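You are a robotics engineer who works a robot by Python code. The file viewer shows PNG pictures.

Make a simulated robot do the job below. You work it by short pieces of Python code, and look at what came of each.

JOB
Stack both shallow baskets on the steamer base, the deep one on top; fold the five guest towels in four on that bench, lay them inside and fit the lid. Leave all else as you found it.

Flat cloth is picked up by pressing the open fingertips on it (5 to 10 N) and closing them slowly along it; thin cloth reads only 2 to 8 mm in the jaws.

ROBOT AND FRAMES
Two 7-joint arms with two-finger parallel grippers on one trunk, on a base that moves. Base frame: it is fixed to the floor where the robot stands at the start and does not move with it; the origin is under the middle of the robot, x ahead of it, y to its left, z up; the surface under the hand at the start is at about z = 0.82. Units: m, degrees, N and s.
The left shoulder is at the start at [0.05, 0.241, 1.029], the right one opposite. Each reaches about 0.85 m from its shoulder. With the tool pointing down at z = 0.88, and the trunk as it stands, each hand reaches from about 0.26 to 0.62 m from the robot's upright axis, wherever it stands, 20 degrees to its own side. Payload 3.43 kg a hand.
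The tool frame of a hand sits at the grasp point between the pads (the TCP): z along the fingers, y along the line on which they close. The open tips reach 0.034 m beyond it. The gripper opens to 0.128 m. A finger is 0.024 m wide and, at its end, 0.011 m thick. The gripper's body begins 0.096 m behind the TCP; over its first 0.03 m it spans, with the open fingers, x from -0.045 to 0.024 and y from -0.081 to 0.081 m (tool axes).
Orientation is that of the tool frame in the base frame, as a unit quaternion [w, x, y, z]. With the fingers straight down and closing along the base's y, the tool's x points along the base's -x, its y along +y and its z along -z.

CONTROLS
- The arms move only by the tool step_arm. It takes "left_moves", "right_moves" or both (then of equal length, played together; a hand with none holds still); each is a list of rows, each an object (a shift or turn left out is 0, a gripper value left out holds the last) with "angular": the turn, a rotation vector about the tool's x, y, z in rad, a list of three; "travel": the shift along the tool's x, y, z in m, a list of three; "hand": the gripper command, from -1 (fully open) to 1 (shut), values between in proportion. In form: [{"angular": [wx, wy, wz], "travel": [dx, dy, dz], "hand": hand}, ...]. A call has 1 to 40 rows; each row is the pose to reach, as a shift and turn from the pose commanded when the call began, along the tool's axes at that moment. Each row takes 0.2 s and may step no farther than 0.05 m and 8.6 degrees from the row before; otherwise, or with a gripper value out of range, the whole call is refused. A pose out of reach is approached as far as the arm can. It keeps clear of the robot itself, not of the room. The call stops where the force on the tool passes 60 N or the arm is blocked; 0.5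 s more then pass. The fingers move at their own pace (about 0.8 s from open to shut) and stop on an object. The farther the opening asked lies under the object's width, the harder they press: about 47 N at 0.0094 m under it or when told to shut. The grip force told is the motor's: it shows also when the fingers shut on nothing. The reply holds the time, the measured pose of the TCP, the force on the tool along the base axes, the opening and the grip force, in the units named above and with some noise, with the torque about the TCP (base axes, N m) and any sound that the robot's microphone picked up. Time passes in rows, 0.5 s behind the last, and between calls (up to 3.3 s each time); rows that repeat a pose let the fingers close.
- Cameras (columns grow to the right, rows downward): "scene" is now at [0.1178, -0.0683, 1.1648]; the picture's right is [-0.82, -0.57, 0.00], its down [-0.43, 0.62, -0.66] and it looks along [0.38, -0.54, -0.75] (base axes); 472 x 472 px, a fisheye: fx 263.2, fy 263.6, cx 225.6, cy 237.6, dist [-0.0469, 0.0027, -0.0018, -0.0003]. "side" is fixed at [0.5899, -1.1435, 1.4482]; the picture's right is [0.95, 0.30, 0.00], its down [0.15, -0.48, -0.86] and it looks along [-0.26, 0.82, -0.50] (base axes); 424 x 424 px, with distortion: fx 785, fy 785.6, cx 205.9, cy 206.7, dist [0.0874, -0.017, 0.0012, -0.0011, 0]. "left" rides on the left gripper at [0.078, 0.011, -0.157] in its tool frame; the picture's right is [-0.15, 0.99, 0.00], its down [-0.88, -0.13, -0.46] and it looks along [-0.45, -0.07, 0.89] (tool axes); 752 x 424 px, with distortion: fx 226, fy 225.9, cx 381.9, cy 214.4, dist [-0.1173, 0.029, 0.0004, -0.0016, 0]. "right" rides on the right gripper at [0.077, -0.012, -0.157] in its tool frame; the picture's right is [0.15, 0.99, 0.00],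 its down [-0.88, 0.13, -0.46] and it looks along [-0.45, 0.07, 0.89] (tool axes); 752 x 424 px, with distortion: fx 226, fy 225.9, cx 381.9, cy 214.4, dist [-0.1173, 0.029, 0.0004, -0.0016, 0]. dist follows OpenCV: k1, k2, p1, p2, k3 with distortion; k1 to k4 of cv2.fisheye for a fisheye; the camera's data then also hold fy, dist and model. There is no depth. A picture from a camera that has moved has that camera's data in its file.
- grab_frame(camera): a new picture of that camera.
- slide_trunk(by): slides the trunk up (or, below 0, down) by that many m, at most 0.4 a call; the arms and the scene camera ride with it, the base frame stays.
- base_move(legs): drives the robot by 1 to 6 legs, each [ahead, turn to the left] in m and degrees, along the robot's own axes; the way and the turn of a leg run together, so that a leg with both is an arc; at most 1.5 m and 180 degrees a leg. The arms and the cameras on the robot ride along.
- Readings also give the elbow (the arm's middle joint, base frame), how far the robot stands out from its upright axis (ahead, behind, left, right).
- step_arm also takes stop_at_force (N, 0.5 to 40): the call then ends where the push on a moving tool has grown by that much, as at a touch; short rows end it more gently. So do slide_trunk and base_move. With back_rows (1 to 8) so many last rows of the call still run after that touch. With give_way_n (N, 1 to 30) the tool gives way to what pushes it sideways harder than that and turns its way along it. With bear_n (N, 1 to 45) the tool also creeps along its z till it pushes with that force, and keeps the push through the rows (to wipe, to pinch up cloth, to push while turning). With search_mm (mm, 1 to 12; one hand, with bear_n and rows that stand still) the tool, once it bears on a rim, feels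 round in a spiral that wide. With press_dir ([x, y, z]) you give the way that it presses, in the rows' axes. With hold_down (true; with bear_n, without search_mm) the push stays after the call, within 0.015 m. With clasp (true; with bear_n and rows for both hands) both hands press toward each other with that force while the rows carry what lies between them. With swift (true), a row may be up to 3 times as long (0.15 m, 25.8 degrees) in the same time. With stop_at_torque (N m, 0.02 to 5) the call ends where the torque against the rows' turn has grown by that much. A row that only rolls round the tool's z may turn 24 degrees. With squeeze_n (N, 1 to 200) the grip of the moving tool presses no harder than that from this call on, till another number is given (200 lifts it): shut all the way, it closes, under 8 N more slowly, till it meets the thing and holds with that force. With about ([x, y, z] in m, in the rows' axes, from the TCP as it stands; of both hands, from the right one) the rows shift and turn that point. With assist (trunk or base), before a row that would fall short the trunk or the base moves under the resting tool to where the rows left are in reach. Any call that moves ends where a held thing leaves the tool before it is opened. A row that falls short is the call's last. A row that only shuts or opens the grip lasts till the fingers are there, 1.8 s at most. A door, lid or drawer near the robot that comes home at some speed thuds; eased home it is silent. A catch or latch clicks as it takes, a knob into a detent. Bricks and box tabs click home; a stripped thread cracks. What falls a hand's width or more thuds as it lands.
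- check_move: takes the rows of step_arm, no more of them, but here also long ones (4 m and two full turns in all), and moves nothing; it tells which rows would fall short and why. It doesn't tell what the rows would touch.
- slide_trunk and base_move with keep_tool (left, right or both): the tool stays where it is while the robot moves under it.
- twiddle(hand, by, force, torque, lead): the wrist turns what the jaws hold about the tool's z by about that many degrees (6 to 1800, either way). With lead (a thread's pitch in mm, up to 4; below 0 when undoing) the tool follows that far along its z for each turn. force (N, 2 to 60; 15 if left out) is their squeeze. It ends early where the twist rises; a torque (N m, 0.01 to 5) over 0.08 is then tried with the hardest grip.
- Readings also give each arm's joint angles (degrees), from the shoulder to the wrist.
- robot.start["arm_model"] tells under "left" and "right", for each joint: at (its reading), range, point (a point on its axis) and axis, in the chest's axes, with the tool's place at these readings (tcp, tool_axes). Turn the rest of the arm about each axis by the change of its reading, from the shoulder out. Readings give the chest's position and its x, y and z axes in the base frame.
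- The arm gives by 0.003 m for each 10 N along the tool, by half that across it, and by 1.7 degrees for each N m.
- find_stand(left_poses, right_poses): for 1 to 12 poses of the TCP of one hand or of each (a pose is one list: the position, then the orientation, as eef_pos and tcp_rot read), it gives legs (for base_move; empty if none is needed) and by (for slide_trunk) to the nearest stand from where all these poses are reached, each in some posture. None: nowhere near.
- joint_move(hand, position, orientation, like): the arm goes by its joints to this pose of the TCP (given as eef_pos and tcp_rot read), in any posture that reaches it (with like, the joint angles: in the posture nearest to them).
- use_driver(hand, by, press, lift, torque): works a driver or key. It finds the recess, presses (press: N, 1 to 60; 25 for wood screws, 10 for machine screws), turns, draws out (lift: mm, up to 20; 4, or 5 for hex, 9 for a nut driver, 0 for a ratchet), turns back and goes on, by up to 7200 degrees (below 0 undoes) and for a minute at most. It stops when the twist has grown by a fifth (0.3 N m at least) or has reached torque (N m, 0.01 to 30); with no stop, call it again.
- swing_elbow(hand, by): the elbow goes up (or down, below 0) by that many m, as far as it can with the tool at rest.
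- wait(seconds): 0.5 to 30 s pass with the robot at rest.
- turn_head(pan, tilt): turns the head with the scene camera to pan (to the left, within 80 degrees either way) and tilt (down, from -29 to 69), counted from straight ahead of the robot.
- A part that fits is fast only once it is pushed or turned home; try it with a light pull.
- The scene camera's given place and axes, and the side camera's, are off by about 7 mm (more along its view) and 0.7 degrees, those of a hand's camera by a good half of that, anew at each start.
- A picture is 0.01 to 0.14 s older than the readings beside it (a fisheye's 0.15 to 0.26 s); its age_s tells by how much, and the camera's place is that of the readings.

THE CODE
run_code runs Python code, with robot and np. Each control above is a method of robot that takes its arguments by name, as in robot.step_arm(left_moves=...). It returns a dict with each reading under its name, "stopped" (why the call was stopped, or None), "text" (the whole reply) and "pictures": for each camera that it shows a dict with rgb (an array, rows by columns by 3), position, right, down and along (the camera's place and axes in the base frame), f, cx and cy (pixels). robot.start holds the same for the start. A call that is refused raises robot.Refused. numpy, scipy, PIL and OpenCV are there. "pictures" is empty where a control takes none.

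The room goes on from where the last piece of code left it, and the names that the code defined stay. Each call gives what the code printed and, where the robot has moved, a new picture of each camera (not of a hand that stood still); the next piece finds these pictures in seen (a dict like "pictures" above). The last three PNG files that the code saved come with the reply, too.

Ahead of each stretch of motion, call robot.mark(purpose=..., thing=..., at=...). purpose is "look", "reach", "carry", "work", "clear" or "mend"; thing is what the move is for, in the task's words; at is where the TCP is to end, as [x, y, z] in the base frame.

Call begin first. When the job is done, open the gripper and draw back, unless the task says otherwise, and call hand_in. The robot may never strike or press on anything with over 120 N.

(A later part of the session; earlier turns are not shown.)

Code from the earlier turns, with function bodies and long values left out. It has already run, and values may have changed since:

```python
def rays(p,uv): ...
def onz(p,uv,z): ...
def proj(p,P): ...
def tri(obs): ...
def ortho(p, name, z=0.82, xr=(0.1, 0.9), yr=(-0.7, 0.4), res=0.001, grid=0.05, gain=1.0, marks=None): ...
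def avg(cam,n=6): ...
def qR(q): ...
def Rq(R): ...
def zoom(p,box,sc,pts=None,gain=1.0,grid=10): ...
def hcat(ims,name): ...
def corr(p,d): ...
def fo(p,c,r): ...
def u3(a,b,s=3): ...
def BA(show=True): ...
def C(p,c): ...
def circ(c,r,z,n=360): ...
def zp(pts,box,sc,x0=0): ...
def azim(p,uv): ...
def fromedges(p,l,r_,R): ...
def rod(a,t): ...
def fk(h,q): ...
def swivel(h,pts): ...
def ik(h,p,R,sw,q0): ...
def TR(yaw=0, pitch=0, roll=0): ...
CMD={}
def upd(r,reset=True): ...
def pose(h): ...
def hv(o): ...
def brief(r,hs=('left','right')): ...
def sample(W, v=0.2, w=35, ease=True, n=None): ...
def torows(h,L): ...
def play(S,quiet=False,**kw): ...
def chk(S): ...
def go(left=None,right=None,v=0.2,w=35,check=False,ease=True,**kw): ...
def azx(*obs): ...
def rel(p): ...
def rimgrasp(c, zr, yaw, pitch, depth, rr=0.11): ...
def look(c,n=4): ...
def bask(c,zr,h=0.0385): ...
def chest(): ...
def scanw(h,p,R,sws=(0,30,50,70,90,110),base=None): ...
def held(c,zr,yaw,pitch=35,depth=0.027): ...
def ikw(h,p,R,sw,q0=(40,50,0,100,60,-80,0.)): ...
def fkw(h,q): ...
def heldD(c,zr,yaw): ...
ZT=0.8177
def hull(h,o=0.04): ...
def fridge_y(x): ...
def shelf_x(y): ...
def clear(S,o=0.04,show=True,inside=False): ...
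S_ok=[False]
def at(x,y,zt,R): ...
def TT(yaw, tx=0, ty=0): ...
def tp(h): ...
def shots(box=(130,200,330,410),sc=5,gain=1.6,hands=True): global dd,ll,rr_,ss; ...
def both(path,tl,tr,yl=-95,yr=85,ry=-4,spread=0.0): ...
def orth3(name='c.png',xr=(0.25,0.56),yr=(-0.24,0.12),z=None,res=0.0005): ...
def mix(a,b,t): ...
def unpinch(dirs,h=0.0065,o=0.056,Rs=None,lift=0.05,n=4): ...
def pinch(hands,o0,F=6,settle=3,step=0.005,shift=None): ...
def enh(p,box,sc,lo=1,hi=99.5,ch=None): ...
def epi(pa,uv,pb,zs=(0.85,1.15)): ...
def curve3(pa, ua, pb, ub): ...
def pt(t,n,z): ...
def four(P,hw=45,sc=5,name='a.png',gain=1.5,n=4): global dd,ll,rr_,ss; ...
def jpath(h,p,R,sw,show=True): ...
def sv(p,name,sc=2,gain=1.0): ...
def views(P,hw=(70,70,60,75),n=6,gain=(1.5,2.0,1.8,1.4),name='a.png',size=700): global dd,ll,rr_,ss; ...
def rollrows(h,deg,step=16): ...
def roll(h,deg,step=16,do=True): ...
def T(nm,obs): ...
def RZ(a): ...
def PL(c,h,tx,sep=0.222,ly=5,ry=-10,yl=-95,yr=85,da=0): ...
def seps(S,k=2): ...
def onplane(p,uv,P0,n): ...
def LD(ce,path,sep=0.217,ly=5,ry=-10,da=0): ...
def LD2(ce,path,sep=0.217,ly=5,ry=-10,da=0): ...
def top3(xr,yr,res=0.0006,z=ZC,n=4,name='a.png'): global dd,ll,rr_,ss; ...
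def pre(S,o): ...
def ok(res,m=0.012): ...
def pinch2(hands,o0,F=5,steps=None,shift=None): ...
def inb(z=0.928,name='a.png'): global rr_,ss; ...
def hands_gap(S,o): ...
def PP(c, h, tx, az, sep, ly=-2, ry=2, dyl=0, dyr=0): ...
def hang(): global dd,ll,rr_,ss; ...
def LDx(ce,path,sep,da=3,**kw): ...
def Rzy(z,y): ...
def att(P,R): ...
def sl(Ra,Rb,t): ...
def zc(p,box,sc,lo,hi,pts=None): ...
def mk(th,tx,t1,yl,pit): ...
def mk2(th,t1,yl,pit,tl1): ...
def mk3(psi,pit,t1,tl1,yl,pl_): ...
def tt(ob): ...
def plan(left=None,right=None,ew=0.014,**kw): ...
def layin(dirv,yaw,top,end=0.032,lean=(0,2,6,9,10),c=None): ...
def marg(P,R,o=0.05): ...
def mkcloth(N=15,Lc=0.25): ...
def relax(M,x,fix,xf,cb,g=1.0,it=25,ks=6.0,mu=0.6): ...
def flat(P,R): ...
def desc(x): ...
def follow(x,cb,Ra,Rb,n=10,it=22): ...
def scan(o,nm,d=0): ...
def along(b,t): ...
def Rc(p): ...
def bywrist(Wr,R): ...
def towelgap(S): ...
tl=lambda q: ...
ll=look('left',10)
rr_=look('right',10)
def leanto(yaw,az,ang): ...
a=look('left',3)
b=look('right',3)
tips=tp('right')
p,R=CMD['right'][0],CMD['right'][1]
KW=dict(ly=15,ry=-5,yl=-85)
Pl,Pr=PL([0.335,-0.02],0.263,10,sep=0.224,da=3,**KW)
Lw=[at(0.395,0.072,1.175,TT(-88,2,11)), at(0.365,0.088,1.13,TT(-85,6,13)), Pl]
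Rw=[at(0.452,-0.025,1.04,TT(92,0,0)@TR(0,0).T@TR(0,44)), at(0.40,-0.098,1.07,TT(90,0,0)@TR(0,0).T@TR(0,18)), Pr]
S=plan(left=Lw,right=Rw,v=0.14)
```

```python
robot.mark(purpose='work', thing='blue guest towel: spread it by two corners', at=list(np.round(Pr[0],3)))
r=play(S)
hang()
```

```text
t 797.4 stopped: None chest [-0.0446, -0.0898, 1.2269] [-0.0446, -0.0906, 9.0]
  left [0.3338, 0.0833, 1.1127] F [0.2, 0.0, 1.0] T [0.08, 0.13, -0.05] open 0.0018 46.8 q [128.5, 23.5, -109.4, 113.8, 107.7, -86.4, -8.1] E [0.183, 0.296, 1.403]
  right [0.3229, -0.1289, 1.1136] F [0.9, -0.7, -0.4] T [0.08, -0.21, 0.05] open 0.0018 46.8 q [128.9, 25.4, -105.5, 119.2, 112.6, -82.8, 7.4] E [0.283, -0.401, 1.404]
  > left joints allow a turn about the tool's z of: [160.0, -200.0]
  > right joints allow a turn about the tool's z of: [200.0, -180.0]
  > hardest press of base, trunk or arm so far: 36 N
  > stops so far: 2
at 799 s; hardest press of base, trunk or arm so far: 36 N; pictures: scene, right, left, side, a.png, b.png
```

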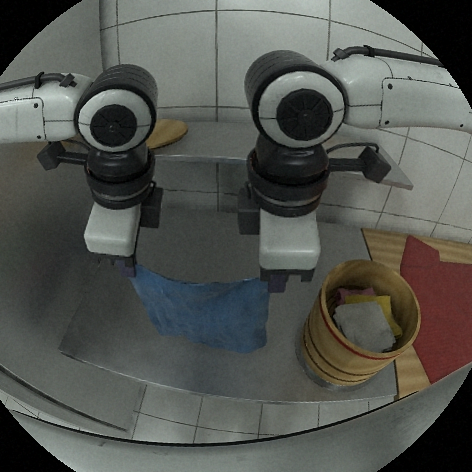

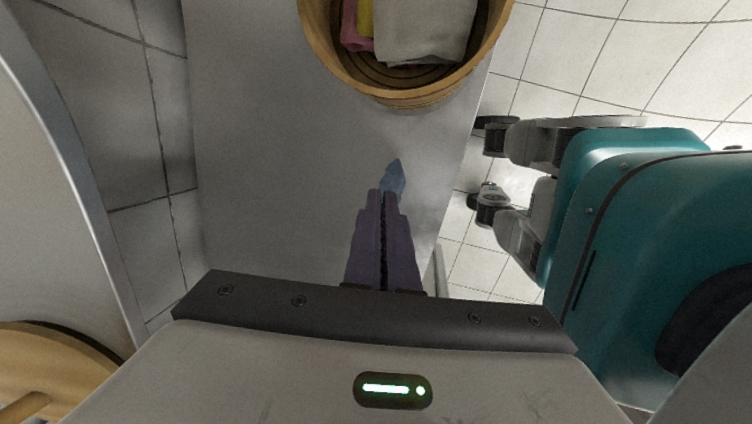

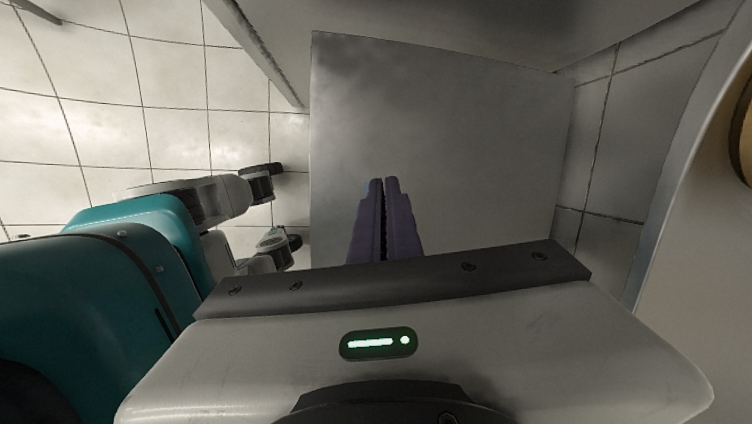

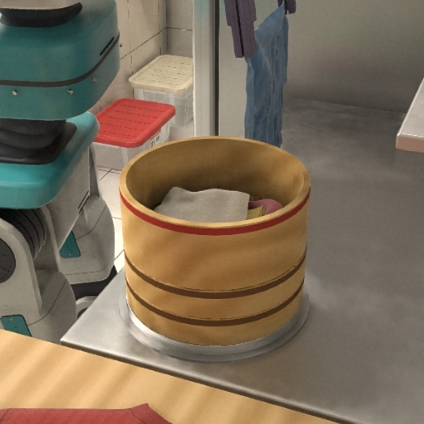

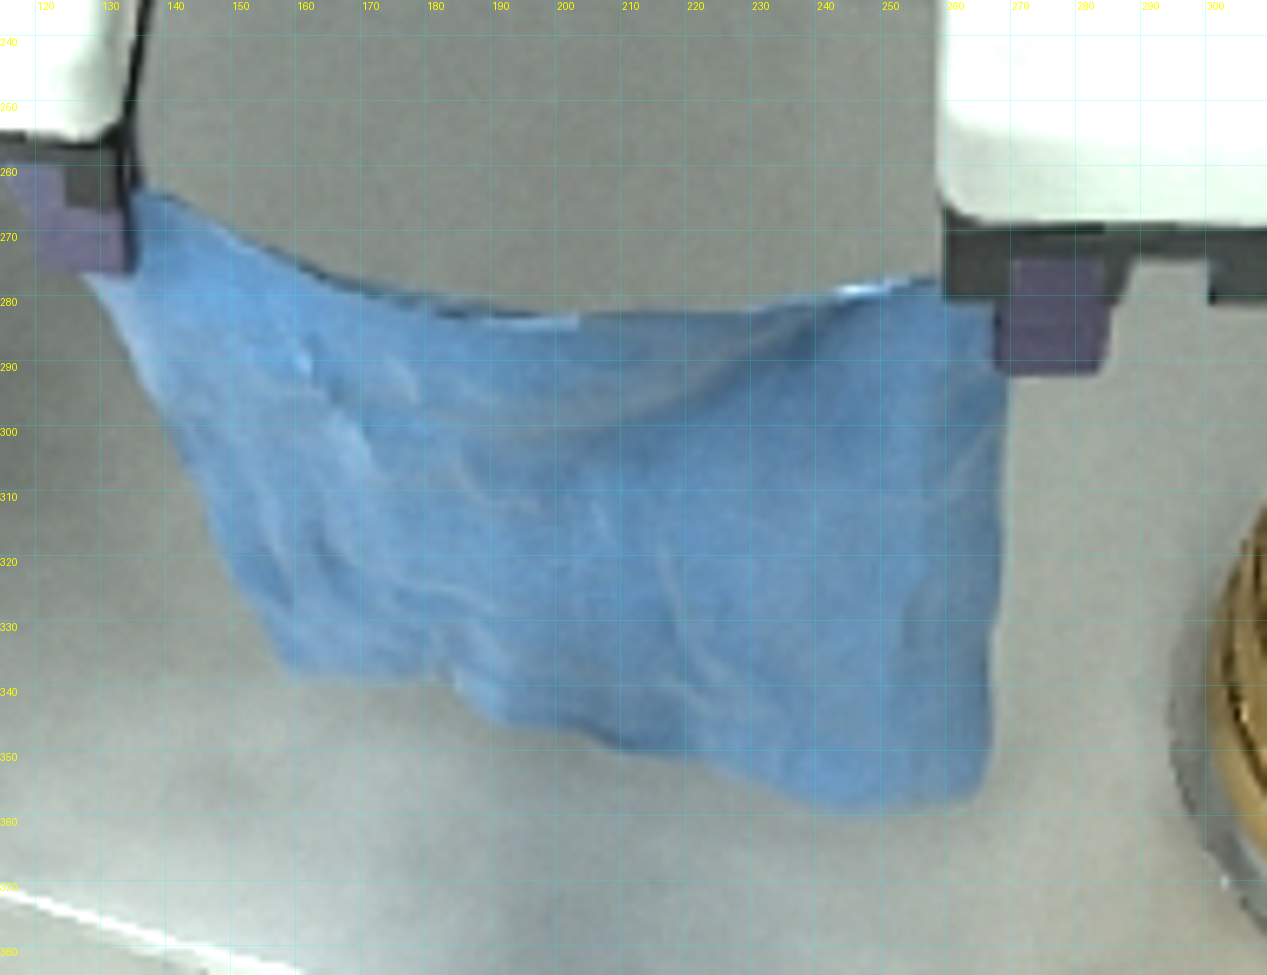

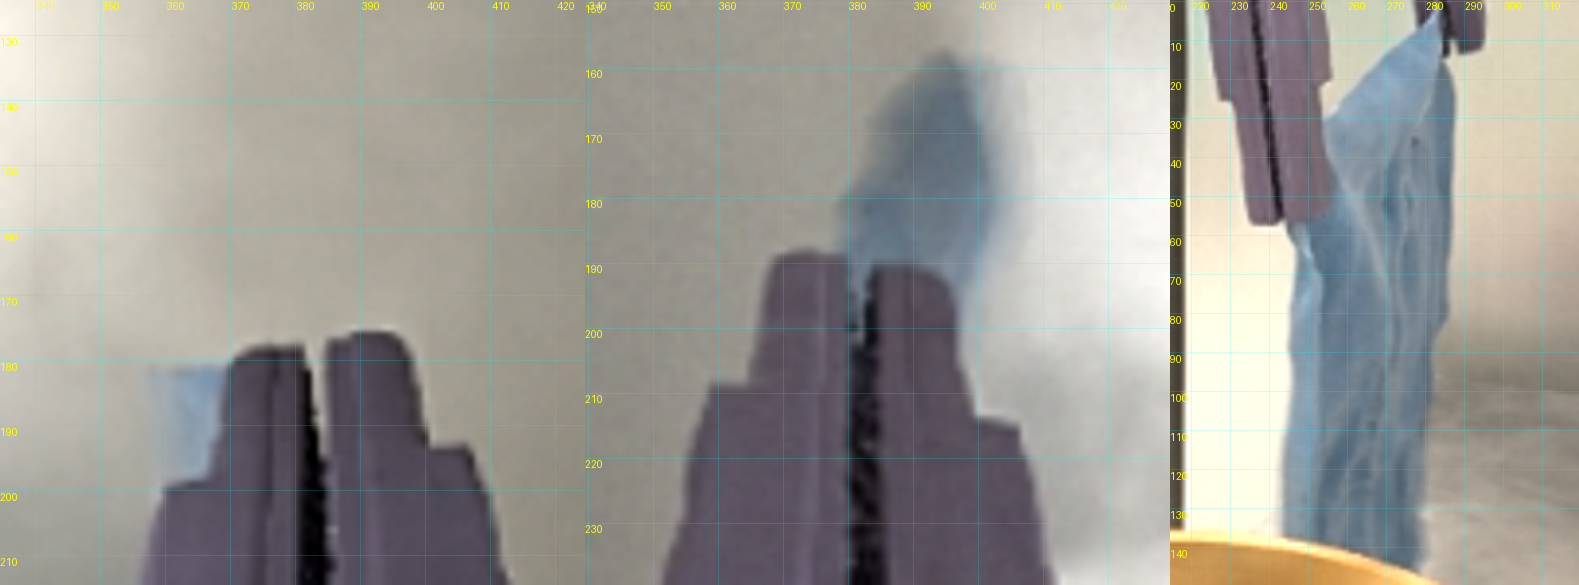

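```python
ss=look('scene',6)
tl,trr=tp('left'),tp('right'); d=tl-trr; d[2]=0; n=np.array([d[1],-d[0],0]); n/=np.linalg.norm(n); P0=(tl+trr)/2
print(tl,trr)
top=[(136,264),(150,271),(165,278),(185,282),(205,283),(230,282),(245,279),(259,277)]
Q=np.array([onplane(ss,uv,P0,n) for uv in top]).reshape(-1,3); print(Q.round(3)); print(np.linalg.norm(np.diff(Q,axis=0),axis=1).sum(), np.linalg.norm(Q[0]-Q[-1]))
for uv in [(158,338),(180,339),(190,345),(220,351),(240,358),(265,357),(269,292),(128,277)]:
    print(uv,onplane(ss,uv,P0,n).round(3))
hcat([zc(ss,(110,240,310,380),7,20,190)],'a.png')
```

```text
[0.3397503  0.09191328 1.08035181] [ 0.32882413 -0.13211552  1.08027486]
[[ 0.339  0.074  1.097]
 [ 0.338  0.053  1.085]
 [ 0.337  0.032  1.072]
 [ 0.335  0.001  1.068]
 [ 0.334 -0.03   1.071]
 [ 0.332 -0.067  1.079]
 [ 0.331 -0.087  1.089]
 [ 0.33  -0.107  1.095]]
0.1918061513035539 0.18036269695045434
(158, 338) [[0.34  0.093 0.842]]
(180, 339) [[0.337 0.039 0.857]]
(190, 345) [[0.336 0.019 0.831]]
(220, 351) [[ 0.333 -0.048  0.818]]
(240, 358) [[ 0.331 -0.095  0.785]]
(265, 357) [[ 0.328 -0.152  0.802]]
(269, 292) [[ 0.329 -0.125  1.062]]
(128, 277) [[0.34  0.098 1.062]]
at 801 s; hardest press of base, trunk or arm so far: 36 N; pictures: a.png
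```

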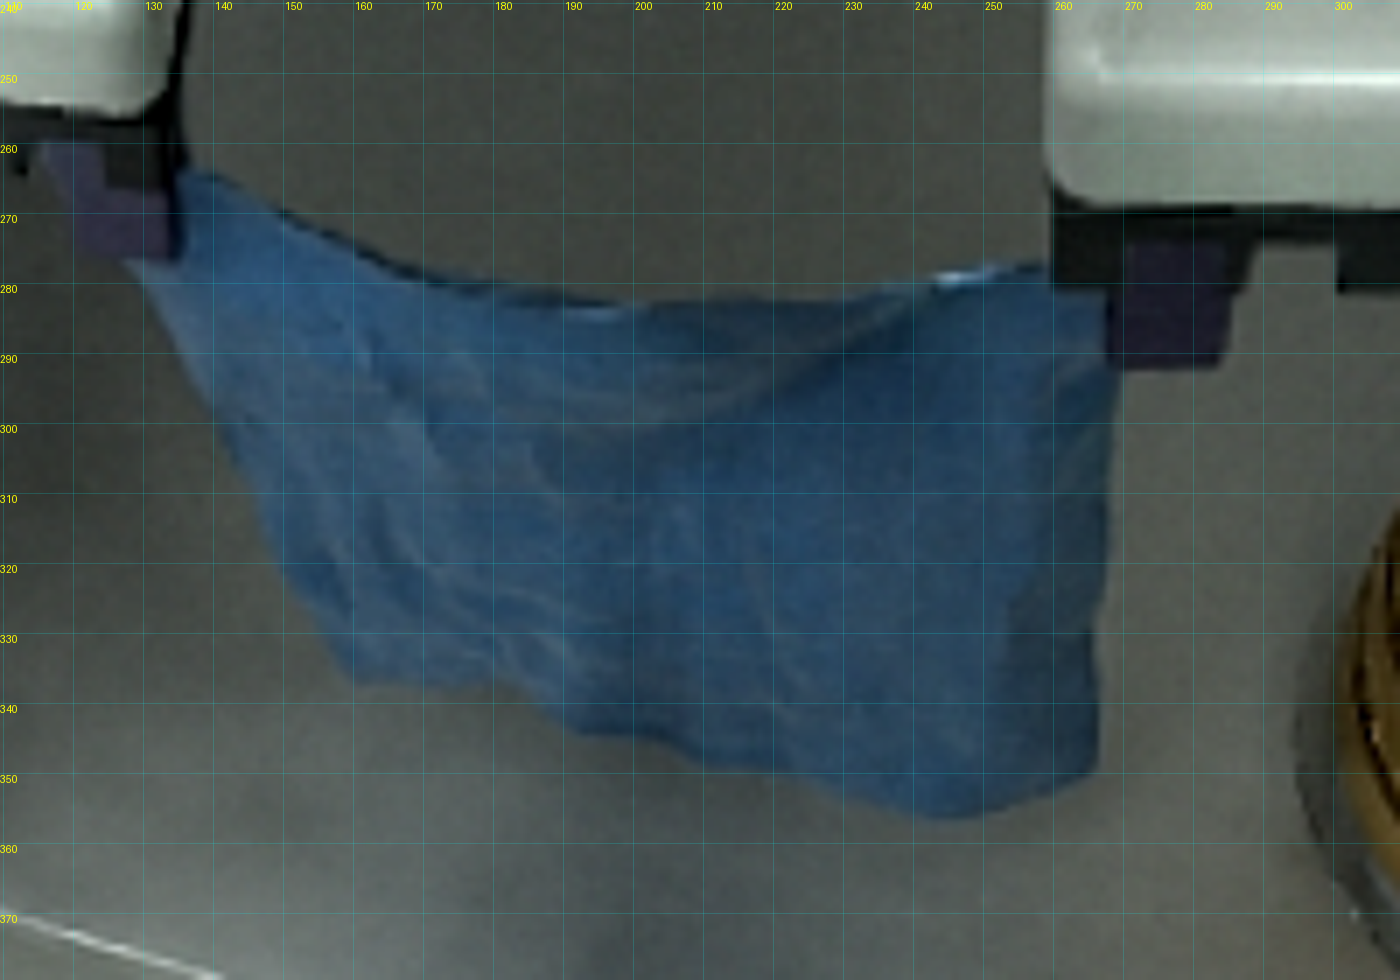

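```python
Lw,Rw=LDx([0.345,-0.018],[(-0.012,0.25,9),(0.05,0.21,8),(0.10,0.16,8),(0.152,0.097,8)],0.232,**KW)
S=plan(left=Lw,right=Rw,v=[0.05,0.25,0.22,0.15])
print(S_ok); seps(S,1)
if S_ok[0]:
    robot.mark(purpose='work', thing='blue guest towel: lay its lower half flat on the bench', at=list(np.round(Rw[-1][0],3)))
    r=play(S)
    top3((0.30,0.54),(-0.17,0.14),res=0.0005)
```

```text
clear: {'l.shelf': '0.058@9', 'l.elbowworst': '0.037@2', 'r.shelf': '0.049@9'} hands 0.036@1
check: 9 rows; every row is in reach
[np.True_]
[0.225, 0.229, 0.229, 0.229, 0.229, 0.229, 0.229, 0.229, 0.229]
t 803.2 stopped: None chest [-0.0446, -0.0898, 1.2277] [-0.0446, -0.0906, 9.0]
  left [0.4976, 0.0837, 0.9476] F [-0.6, 0.2, 1.2] T [-0.05, 0.05, -0.05] open 0.0018 47.3 q [101.8, 7.3, -119.9, 72.5, 94.7, -74.2, -27.3] E [0.267, 0.223, 1.2809]
  right [0.486, -0.1368, 0.9473] F [-1.3, 0.1, 0.0] T [0.08, -0.41, 0.05] open 0.0018 47.0 q [105.1, 20.6, -120.1, 89.1, 95.8, -68.7, -14.5] E [0.34, -0.37, 1.295]
  > left joints allow a turn about the tool's z of: [140.0, -200.0]
  > right joints allow a turn about the tool's z of: [190.0, -150.0]
  > hardest press of base, trunk or arm so far: 36 N
  > stops so far: 2
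at 803 s; hardest press of base, trunk or arm so far: 36 N; pictures: scene, right, left, side, a.png
```

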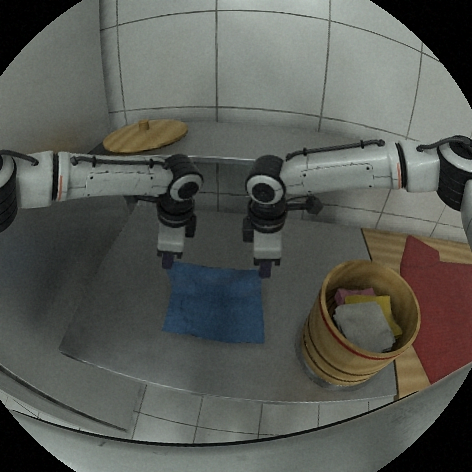

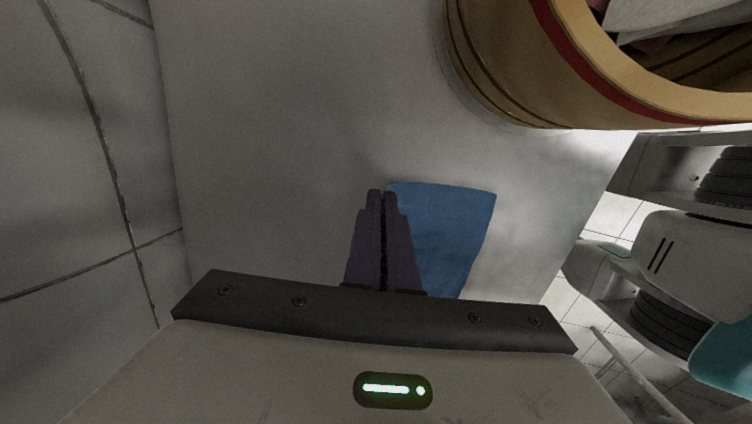

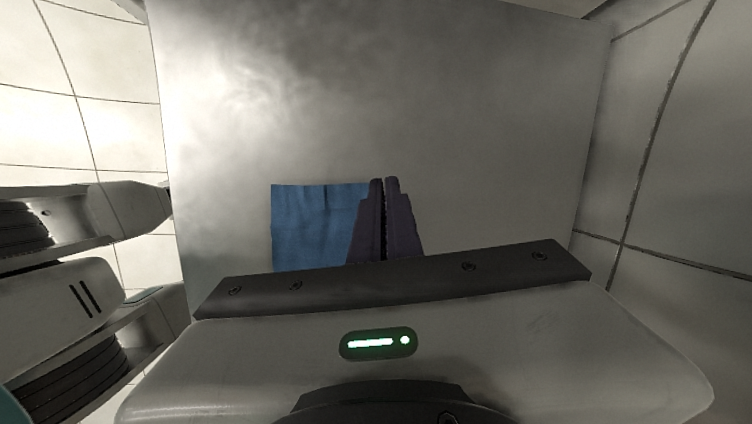

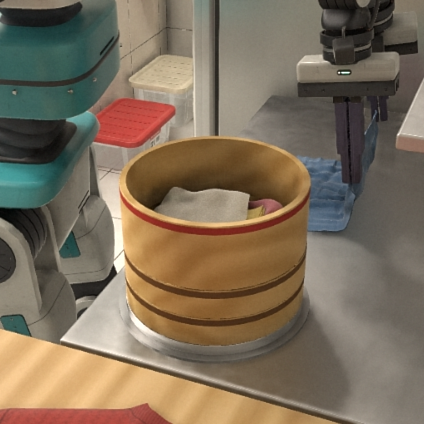

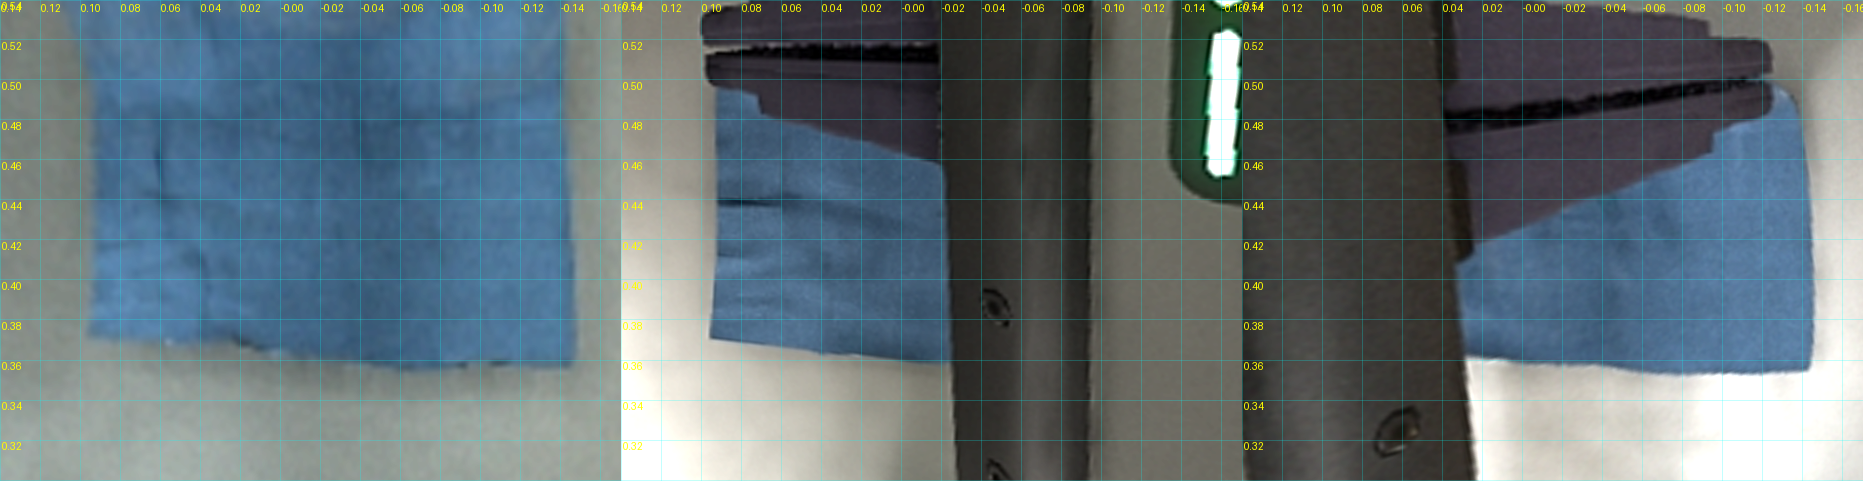

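```python
ce=[0.3625,-0.024]
Lw,Rw=LDx(ce,[(0.10,0.078,14),(0.052,0.042,23),(0.026,0.02,27)],0.231,da=3.7,**KW)
S=plan(left=Lw,right=Rw,v=0.14,m=0.003)
print(S_ok); seps(S,1)
if S_ok[0]:
    robot.mark(purpose='work', thing='blue guest towel: first fold', at=list(np.round(Rw[-1][0],3)))
    r=play(S)
    top3((0.30,0.54),(-0.17,0.14),res=0.0005)
```

```text
clear: {'l.tips': '0.003@7', 'l.elbowworst': '0.042@7', 'r.stack': '0.012@7', 'r.tips': '0.005@7'} hands 0.039@2
check: 7 rows; every row is in reach
[np.True_]
[0.228, 0.228, 0.228, 0.228, 0.228, 0.228, 0.228]
t 805.2 stopped: None chest [-0.0445, -0.09, 1.224] [-0.0446, -0.0906, 9.0]
  left [0.3771, 0.0811, 0.867] F [-0.3, -0.1, -0.5] T [0.14, -0.03, -0.15] open 0.0018 47.5 q [96.2, 15.2, -127.6, 114.4, 52.2, -73.9, 23.0] E [0.259, 0.267, 1.245]
  right [0.3688, -0.1378, 0.8673] F [-1.2, -2.1, 0.1] T [0.5, -0.55, 0.42] open 0.0018 46.8 q [98.2, 15.5, -129.3, 121.3, 53.4, -73.0, 37.6] E [0.349, -0.343, 1.255]
  > left joints allow a turn about the tool's z of: [210.0, -230.0]
  > right joints allow a turn about the tool's z of: [220.0, -220.0]
  > hardest press of base, trunk or arm so far: 36 N
  > stops so far: 2
at 805 s; hardest press of base, trunk or arm so far: 36 N; pictures: scene, right, left, side, a.png
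```

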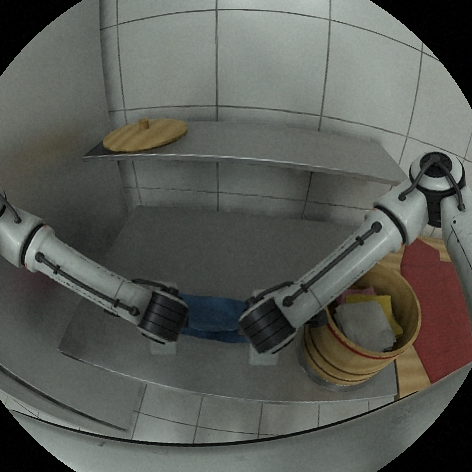

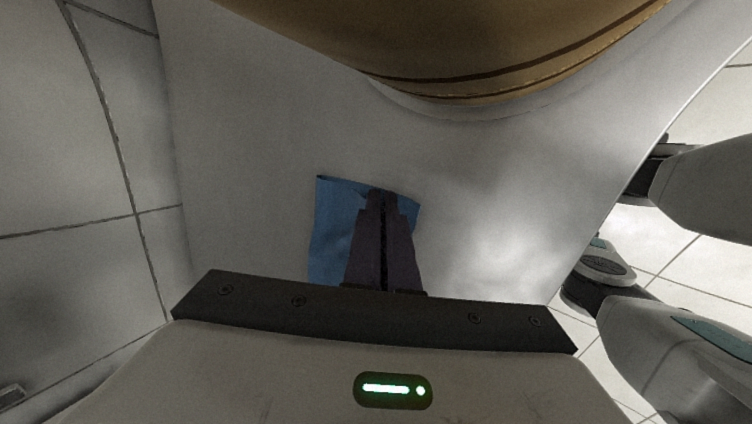

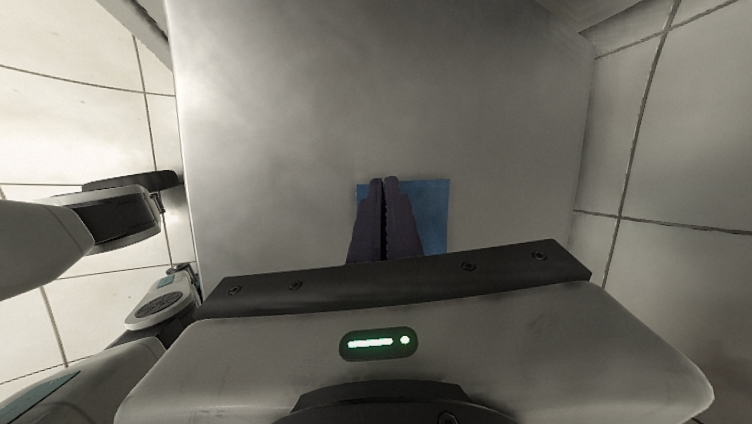

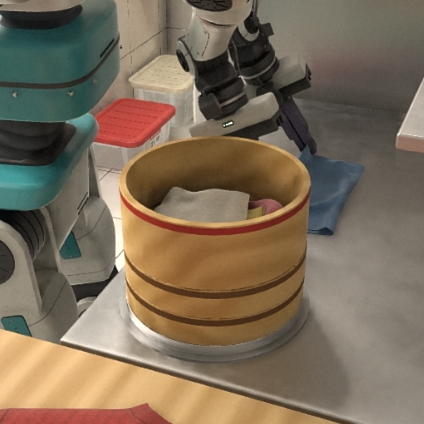

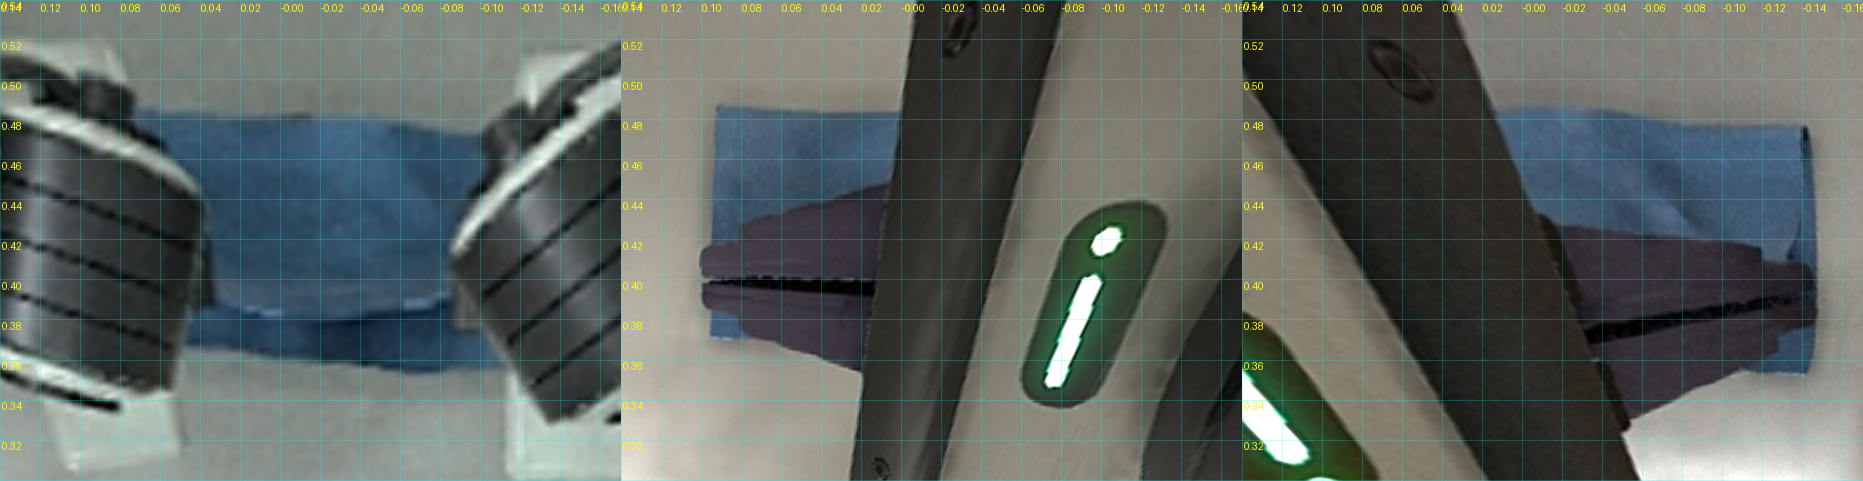

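```python
Lw,Rw=LDx(ce,[(0.0,0.024,23),(-0.002,0.052,18)],0.231,da=3.7,**KW)
Lw=[w[:2]+(0.03,) for w in Lw]; Rw=[w[:2]+(0.03,) for w in Rw]
S=plan(left=Lw,right=Rw,v=0.1,pre_o=0.03,m=0.001)
print(S_ok)
if S_ok[0]:
    robot.mark(purpose='clear', thing='blue guest towel', at=list(np.round(Rw[-1][0],3)))
    r=play(S)
    top3((0.30,0.54),(-0.17,0.14),res=0.0005)
```

```text
clear: {'l.tips': '0.005@1', 'l.elbowworst': '0.039@3', 'r.stack': '0.012@1', 'r.tips': '0.007@1'} hands 0.039@5
check: 5 rows; every row is in reach
[np.True_]
t 807.7 stopped: None chest [-0.0445, -0.0898, 1.2288] [-0.0446, -0.0906, 9.0]
  left [0.3538, 0.082, 0.9007] F [-1.6, 0.3, -1.9] T [0.03, -0.42, -0.17] open 0.0299 0.1 q [100.7, 17.8, -123.2, 116.1, 66.9, -74.1, 14.7] E [0.251, 0.278, 1.274]
  right [0.3463, -0.1377, 0.9012] F [-0.8, -0.7, -0.6] T [0.22, -0.51, -0.08] open 0.0299 0.0 q [102.2, 19.4, -123.8, 123.1, 67.3, -71.2, 28.7] E [0.344, -0.363, 1.281]
  > left joints allow a turn about the tool's z of: [190.0, -190.0]
  > right joints allow a turn about the tool's z of: [170.0, -210.0]
  > hardest press of base, trunk or arm so far: 36 N
  > stops so far: 2
at 808 s; hardest press of base, trunk or arm so far: 36 N; pictures: scene, right, left, side, a.png
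```

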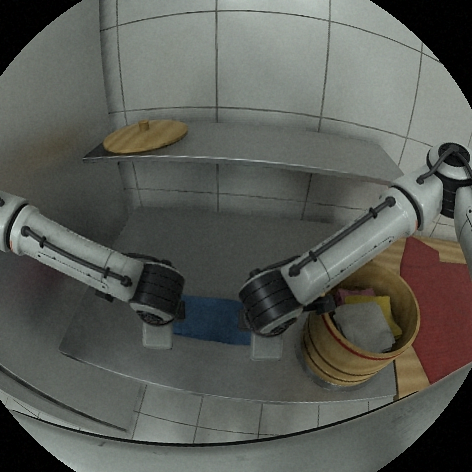

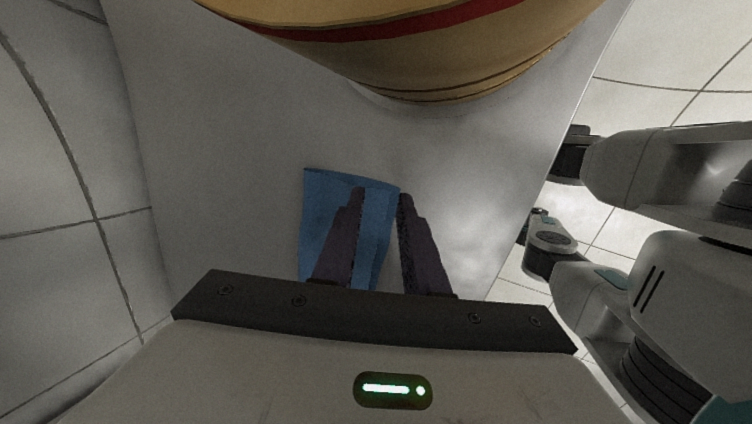

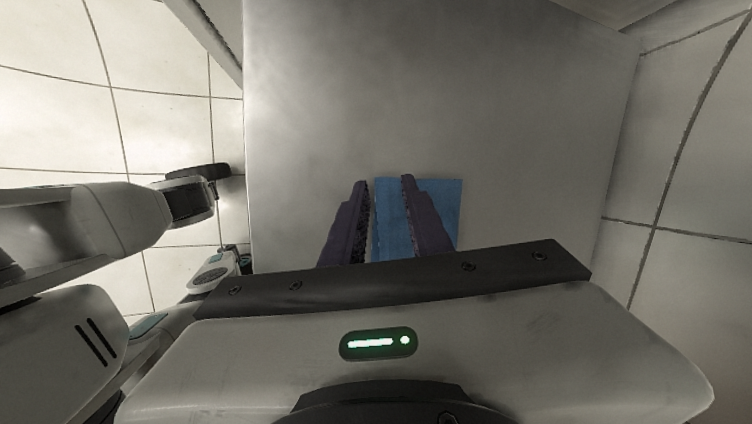

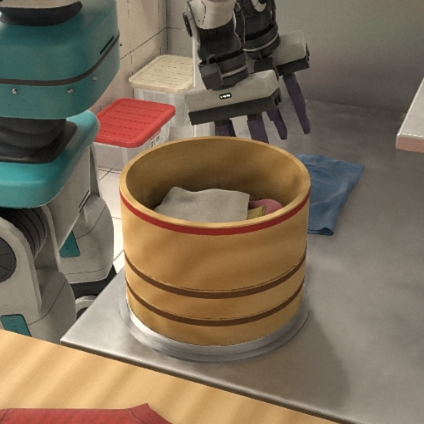

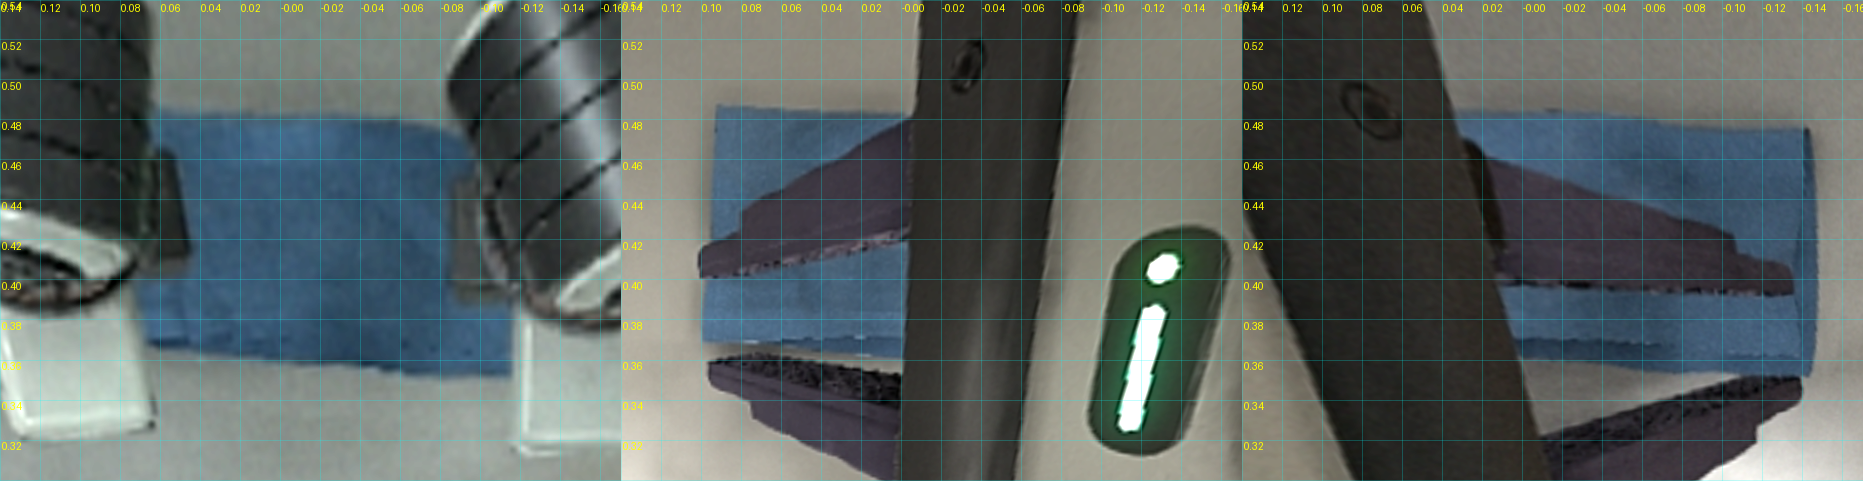

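```python
cx,cy=0.423,-0.024
Lw=[at(0.48,0.125,0.91,TT(-72,15,14))+(0.034,), at(0.545,0.17,1.0,TT(-48,19,7))+(0.04,), at(0.565,0.185,1.15,TT(-22,26,6))+(0.048,), at(0.645,0.182,1.235,TR(0,50))+(0.052,)]
Rw=[at(0.372,-0.11,0.892,TT(70,14,-3))+(0.04,), at(0.39,-0.075,0.897,TT(47,9,-2))+(0.05,), at(0.41,-0.042,0.89,TT(22,4,-1))+(0.062,), at(cx,cy,0.862,TR(-3,0))+(0.074,)]
S=plan(left=Lw,right=Rw,v=0.2)
print(S_ok)
if S_ok[0]:
    robot.mark(purpose='reach', thing='blue guest towel: middle of the strip', at=list(np.round(Rw[-1][0],3)))
    r=play(S)
    top3((0.32,0.53),(-0.17,0.13),res=0.0005)
```

```text
clear: {'l.shelf': '0.042@11', 'l.tips': '0.045@1', 'l.elbowworst': '0.022@16', 'r.stack': '0.055@1', 'r.tips': '0.044@17'} hands 0.043@1
check: 17 rows; every row is in reach
[np.True_]
t 811.6 stopped: None chest [-0.0446, -0.0898, 1.2276] [-0.0446, -0.0906, 9.0]
  left [0.6186, 0.1838, 1.2572] F [-0.8, 0.7, 1.4] T [-0.01, 0.1, -0.13] open 0.052 0.0 q [118.3, 32.3, -101.8, 76.7, 81.4, -58.8, 42.1] E [0.186, 0.339, 1.353]
  right [0.4223, -0.0246, 0.8956] F [-0.1, 0.5, -1.3] T [0.09, -0.5, 0.17] open 0.0738 0.0 q [90.9, 8.3, -109.2, 80.0, 94.3, -71.6, 82.4] E [0.351, -0.3, 1.226]
  > left joints allow a turn about the tool's z of: [210.0, -130.0]
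  > right joints allow a turn about the tool's z of: [90.0, -250.0]
  > hardest press of base, trunk or arm so far: 36 N
  > stops so far: 2
at 812 s; hardest press of base, trunk or arm so far: 36 N; pictures: scene, right, left, side, a.png
```

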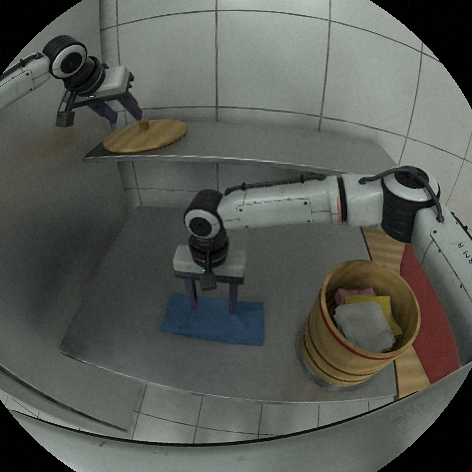

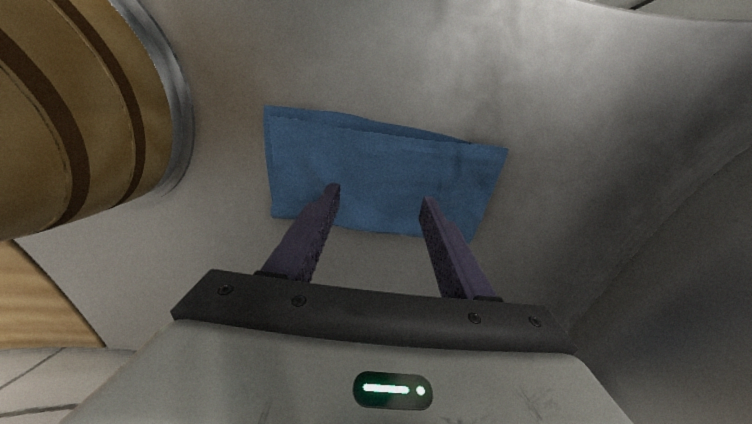

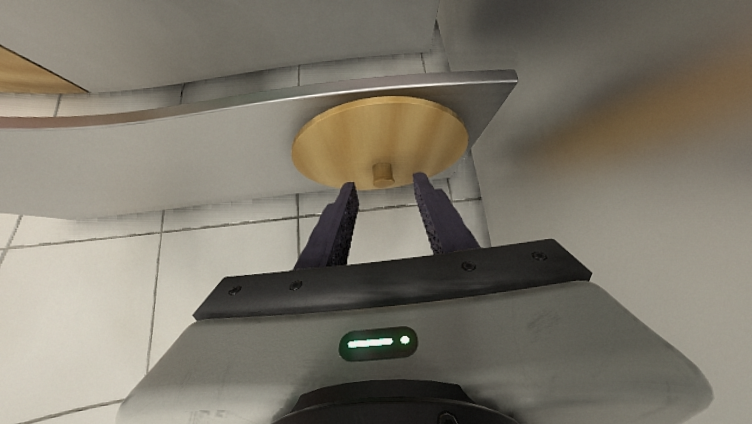

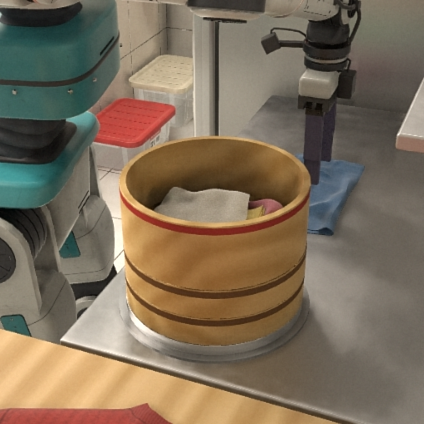

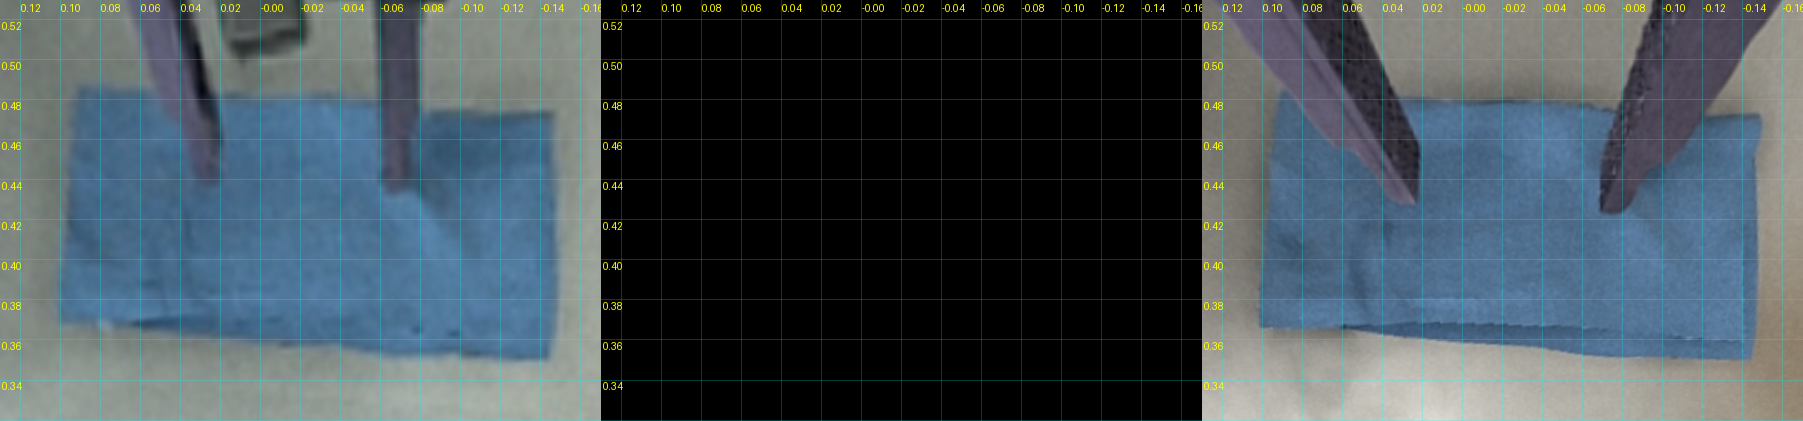

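```python
cx,cy=0.421,-0.024
S=plan(right=[at(cx,cy,0.8235,TR(-3,0))+(0.074,)],v=0.1,m=0)
print(S_ok)
if S_ok[0]:
    robot.mark(purpose='reach', thing='blue guest towel: pinch the middle of the strip', at=list(np.round(at(cx,cy,0.82,TR(-3,0))[0],3)))
    r=play(S,quiet=True)
    r=pinch2(['right'],0.074,F=6)
    top3((0.32,0.53),(-0.17,0.13),res=0.0005)
```

```text
clear: {'r.tips': '0.006@3'} hands 0.182@1
check: 3 rows; every row is in reach
[np.True_]
t 820.2 stopped: None chest [-0.045, -0.0898, 1.2276] [-0.0446, -0.0906, 9.0]
  right [0.4184, -0.0235, 0.8557] F [1.6, 0.1, 6.0] T [0.16, -0.07, -0.05] open 0.0041 5.7 q [86.4, 7.2, -110.7, 78.3, 90.2, -68.5, 83.4] E [0.349, -0.295, 1.201]
  > right joints allow a turn about the tool's z of: [90.0, -250.0]
  > hardest press of base, trunk or arm so far: 36 N
  > stops so far: 2
pinch took 7.5
at 820 s; hardest press of base, trunk or arm so far: 36 N; pictures: scene, right, side, a.png
```

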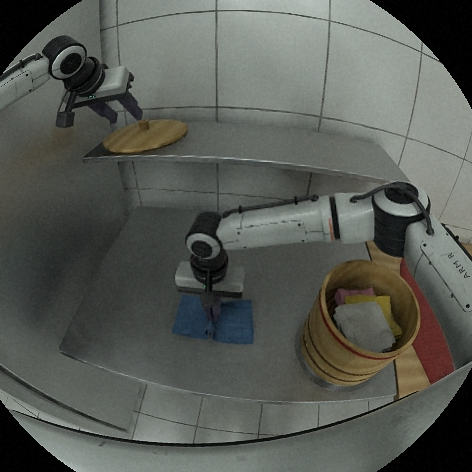

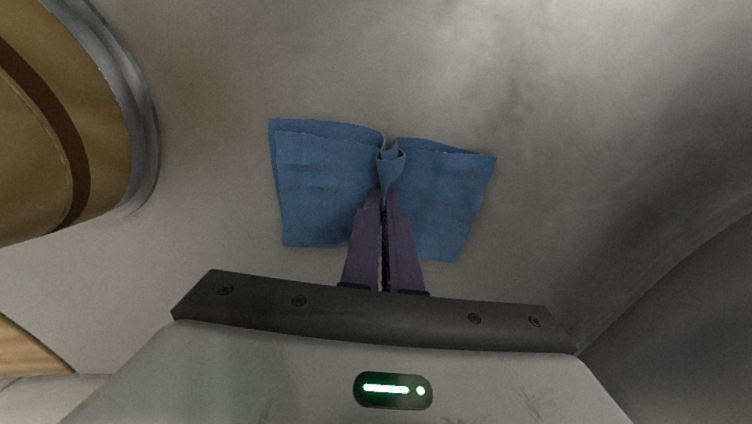

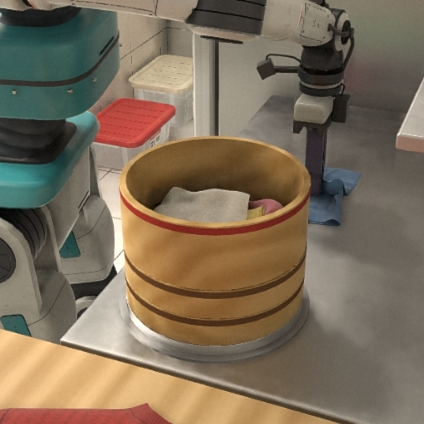

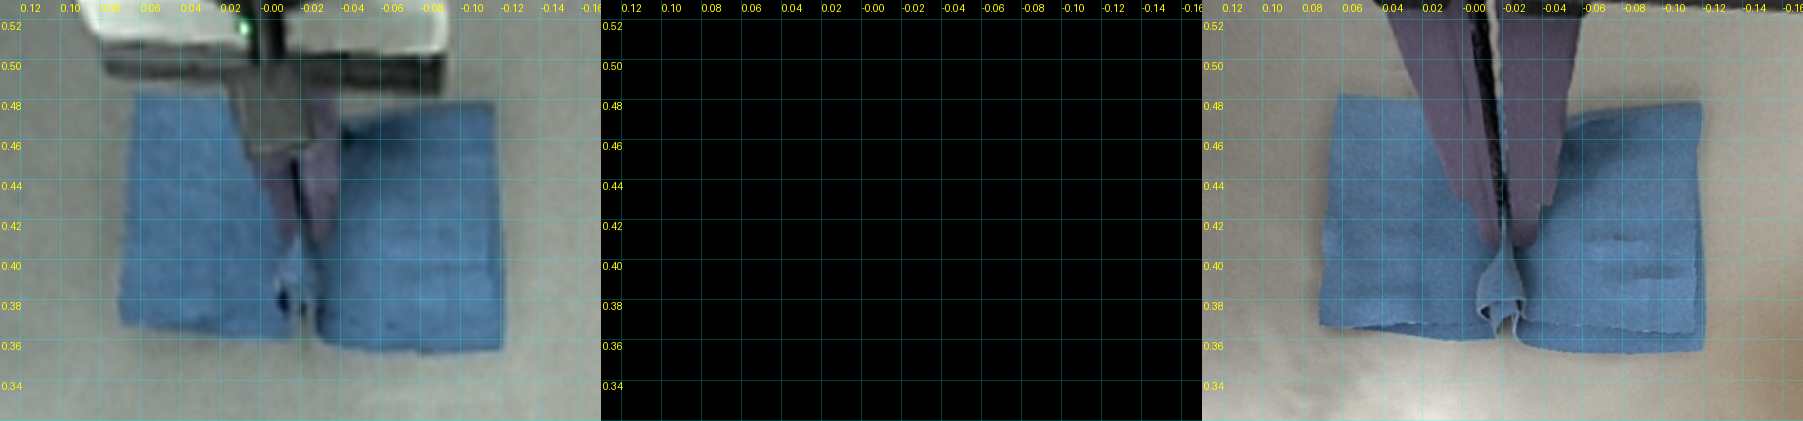

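```python
print(CMD['right'][2:] )
Rw=[at(cx,cy+0.008,0.865,TT(-2,0,3))+(0.0,), at(cx,0.03,ZT+0.10,TT(0,0,13))+(0.0,), at(cx,0.066,ZT+0.128,TT(0,0,20))+(0.0,)]
S=plan(right=Rw,v=0.13,m=0)
print(S_ok)
if S_ok[0]:
    robot.mark(purpose='work', thing='blue guest towel: second fold', at=list(np.round(Rw[-1][0],3)))
    r=play(S)
    views(np.array([cx,0.06,0.88]))
```

```text
()
clear: {'r.tips': '0.018@1'} hands 0.139@7
check: 7 rows; every row is in reach
[np.True_]
t 822.0 stopped: None chest [-0.0446, -0.0897, 1.227] [-0.0446, -0.0906, 9.0]
  right [0.4218, 0.0539, 0.9759] F [0.0, -0.1, -0.9] T [0.12, -0.47, 0.02] open 0.0039 5.2 q [91.6, 11.4, -97.5, 83.0, 96.6, -63.6, 78.8] E [0.351, -0.316, 1.233]
  > right joints allow a turn about the tool's z of: [90.0, -250.0]
  > hardest press of base, trunk or arm so far: 36 N
  > stops so far: 2
at 823 s; hardest press of base, trunk or arm so far: 36 N; pictures: scene, right, side, a.png
```

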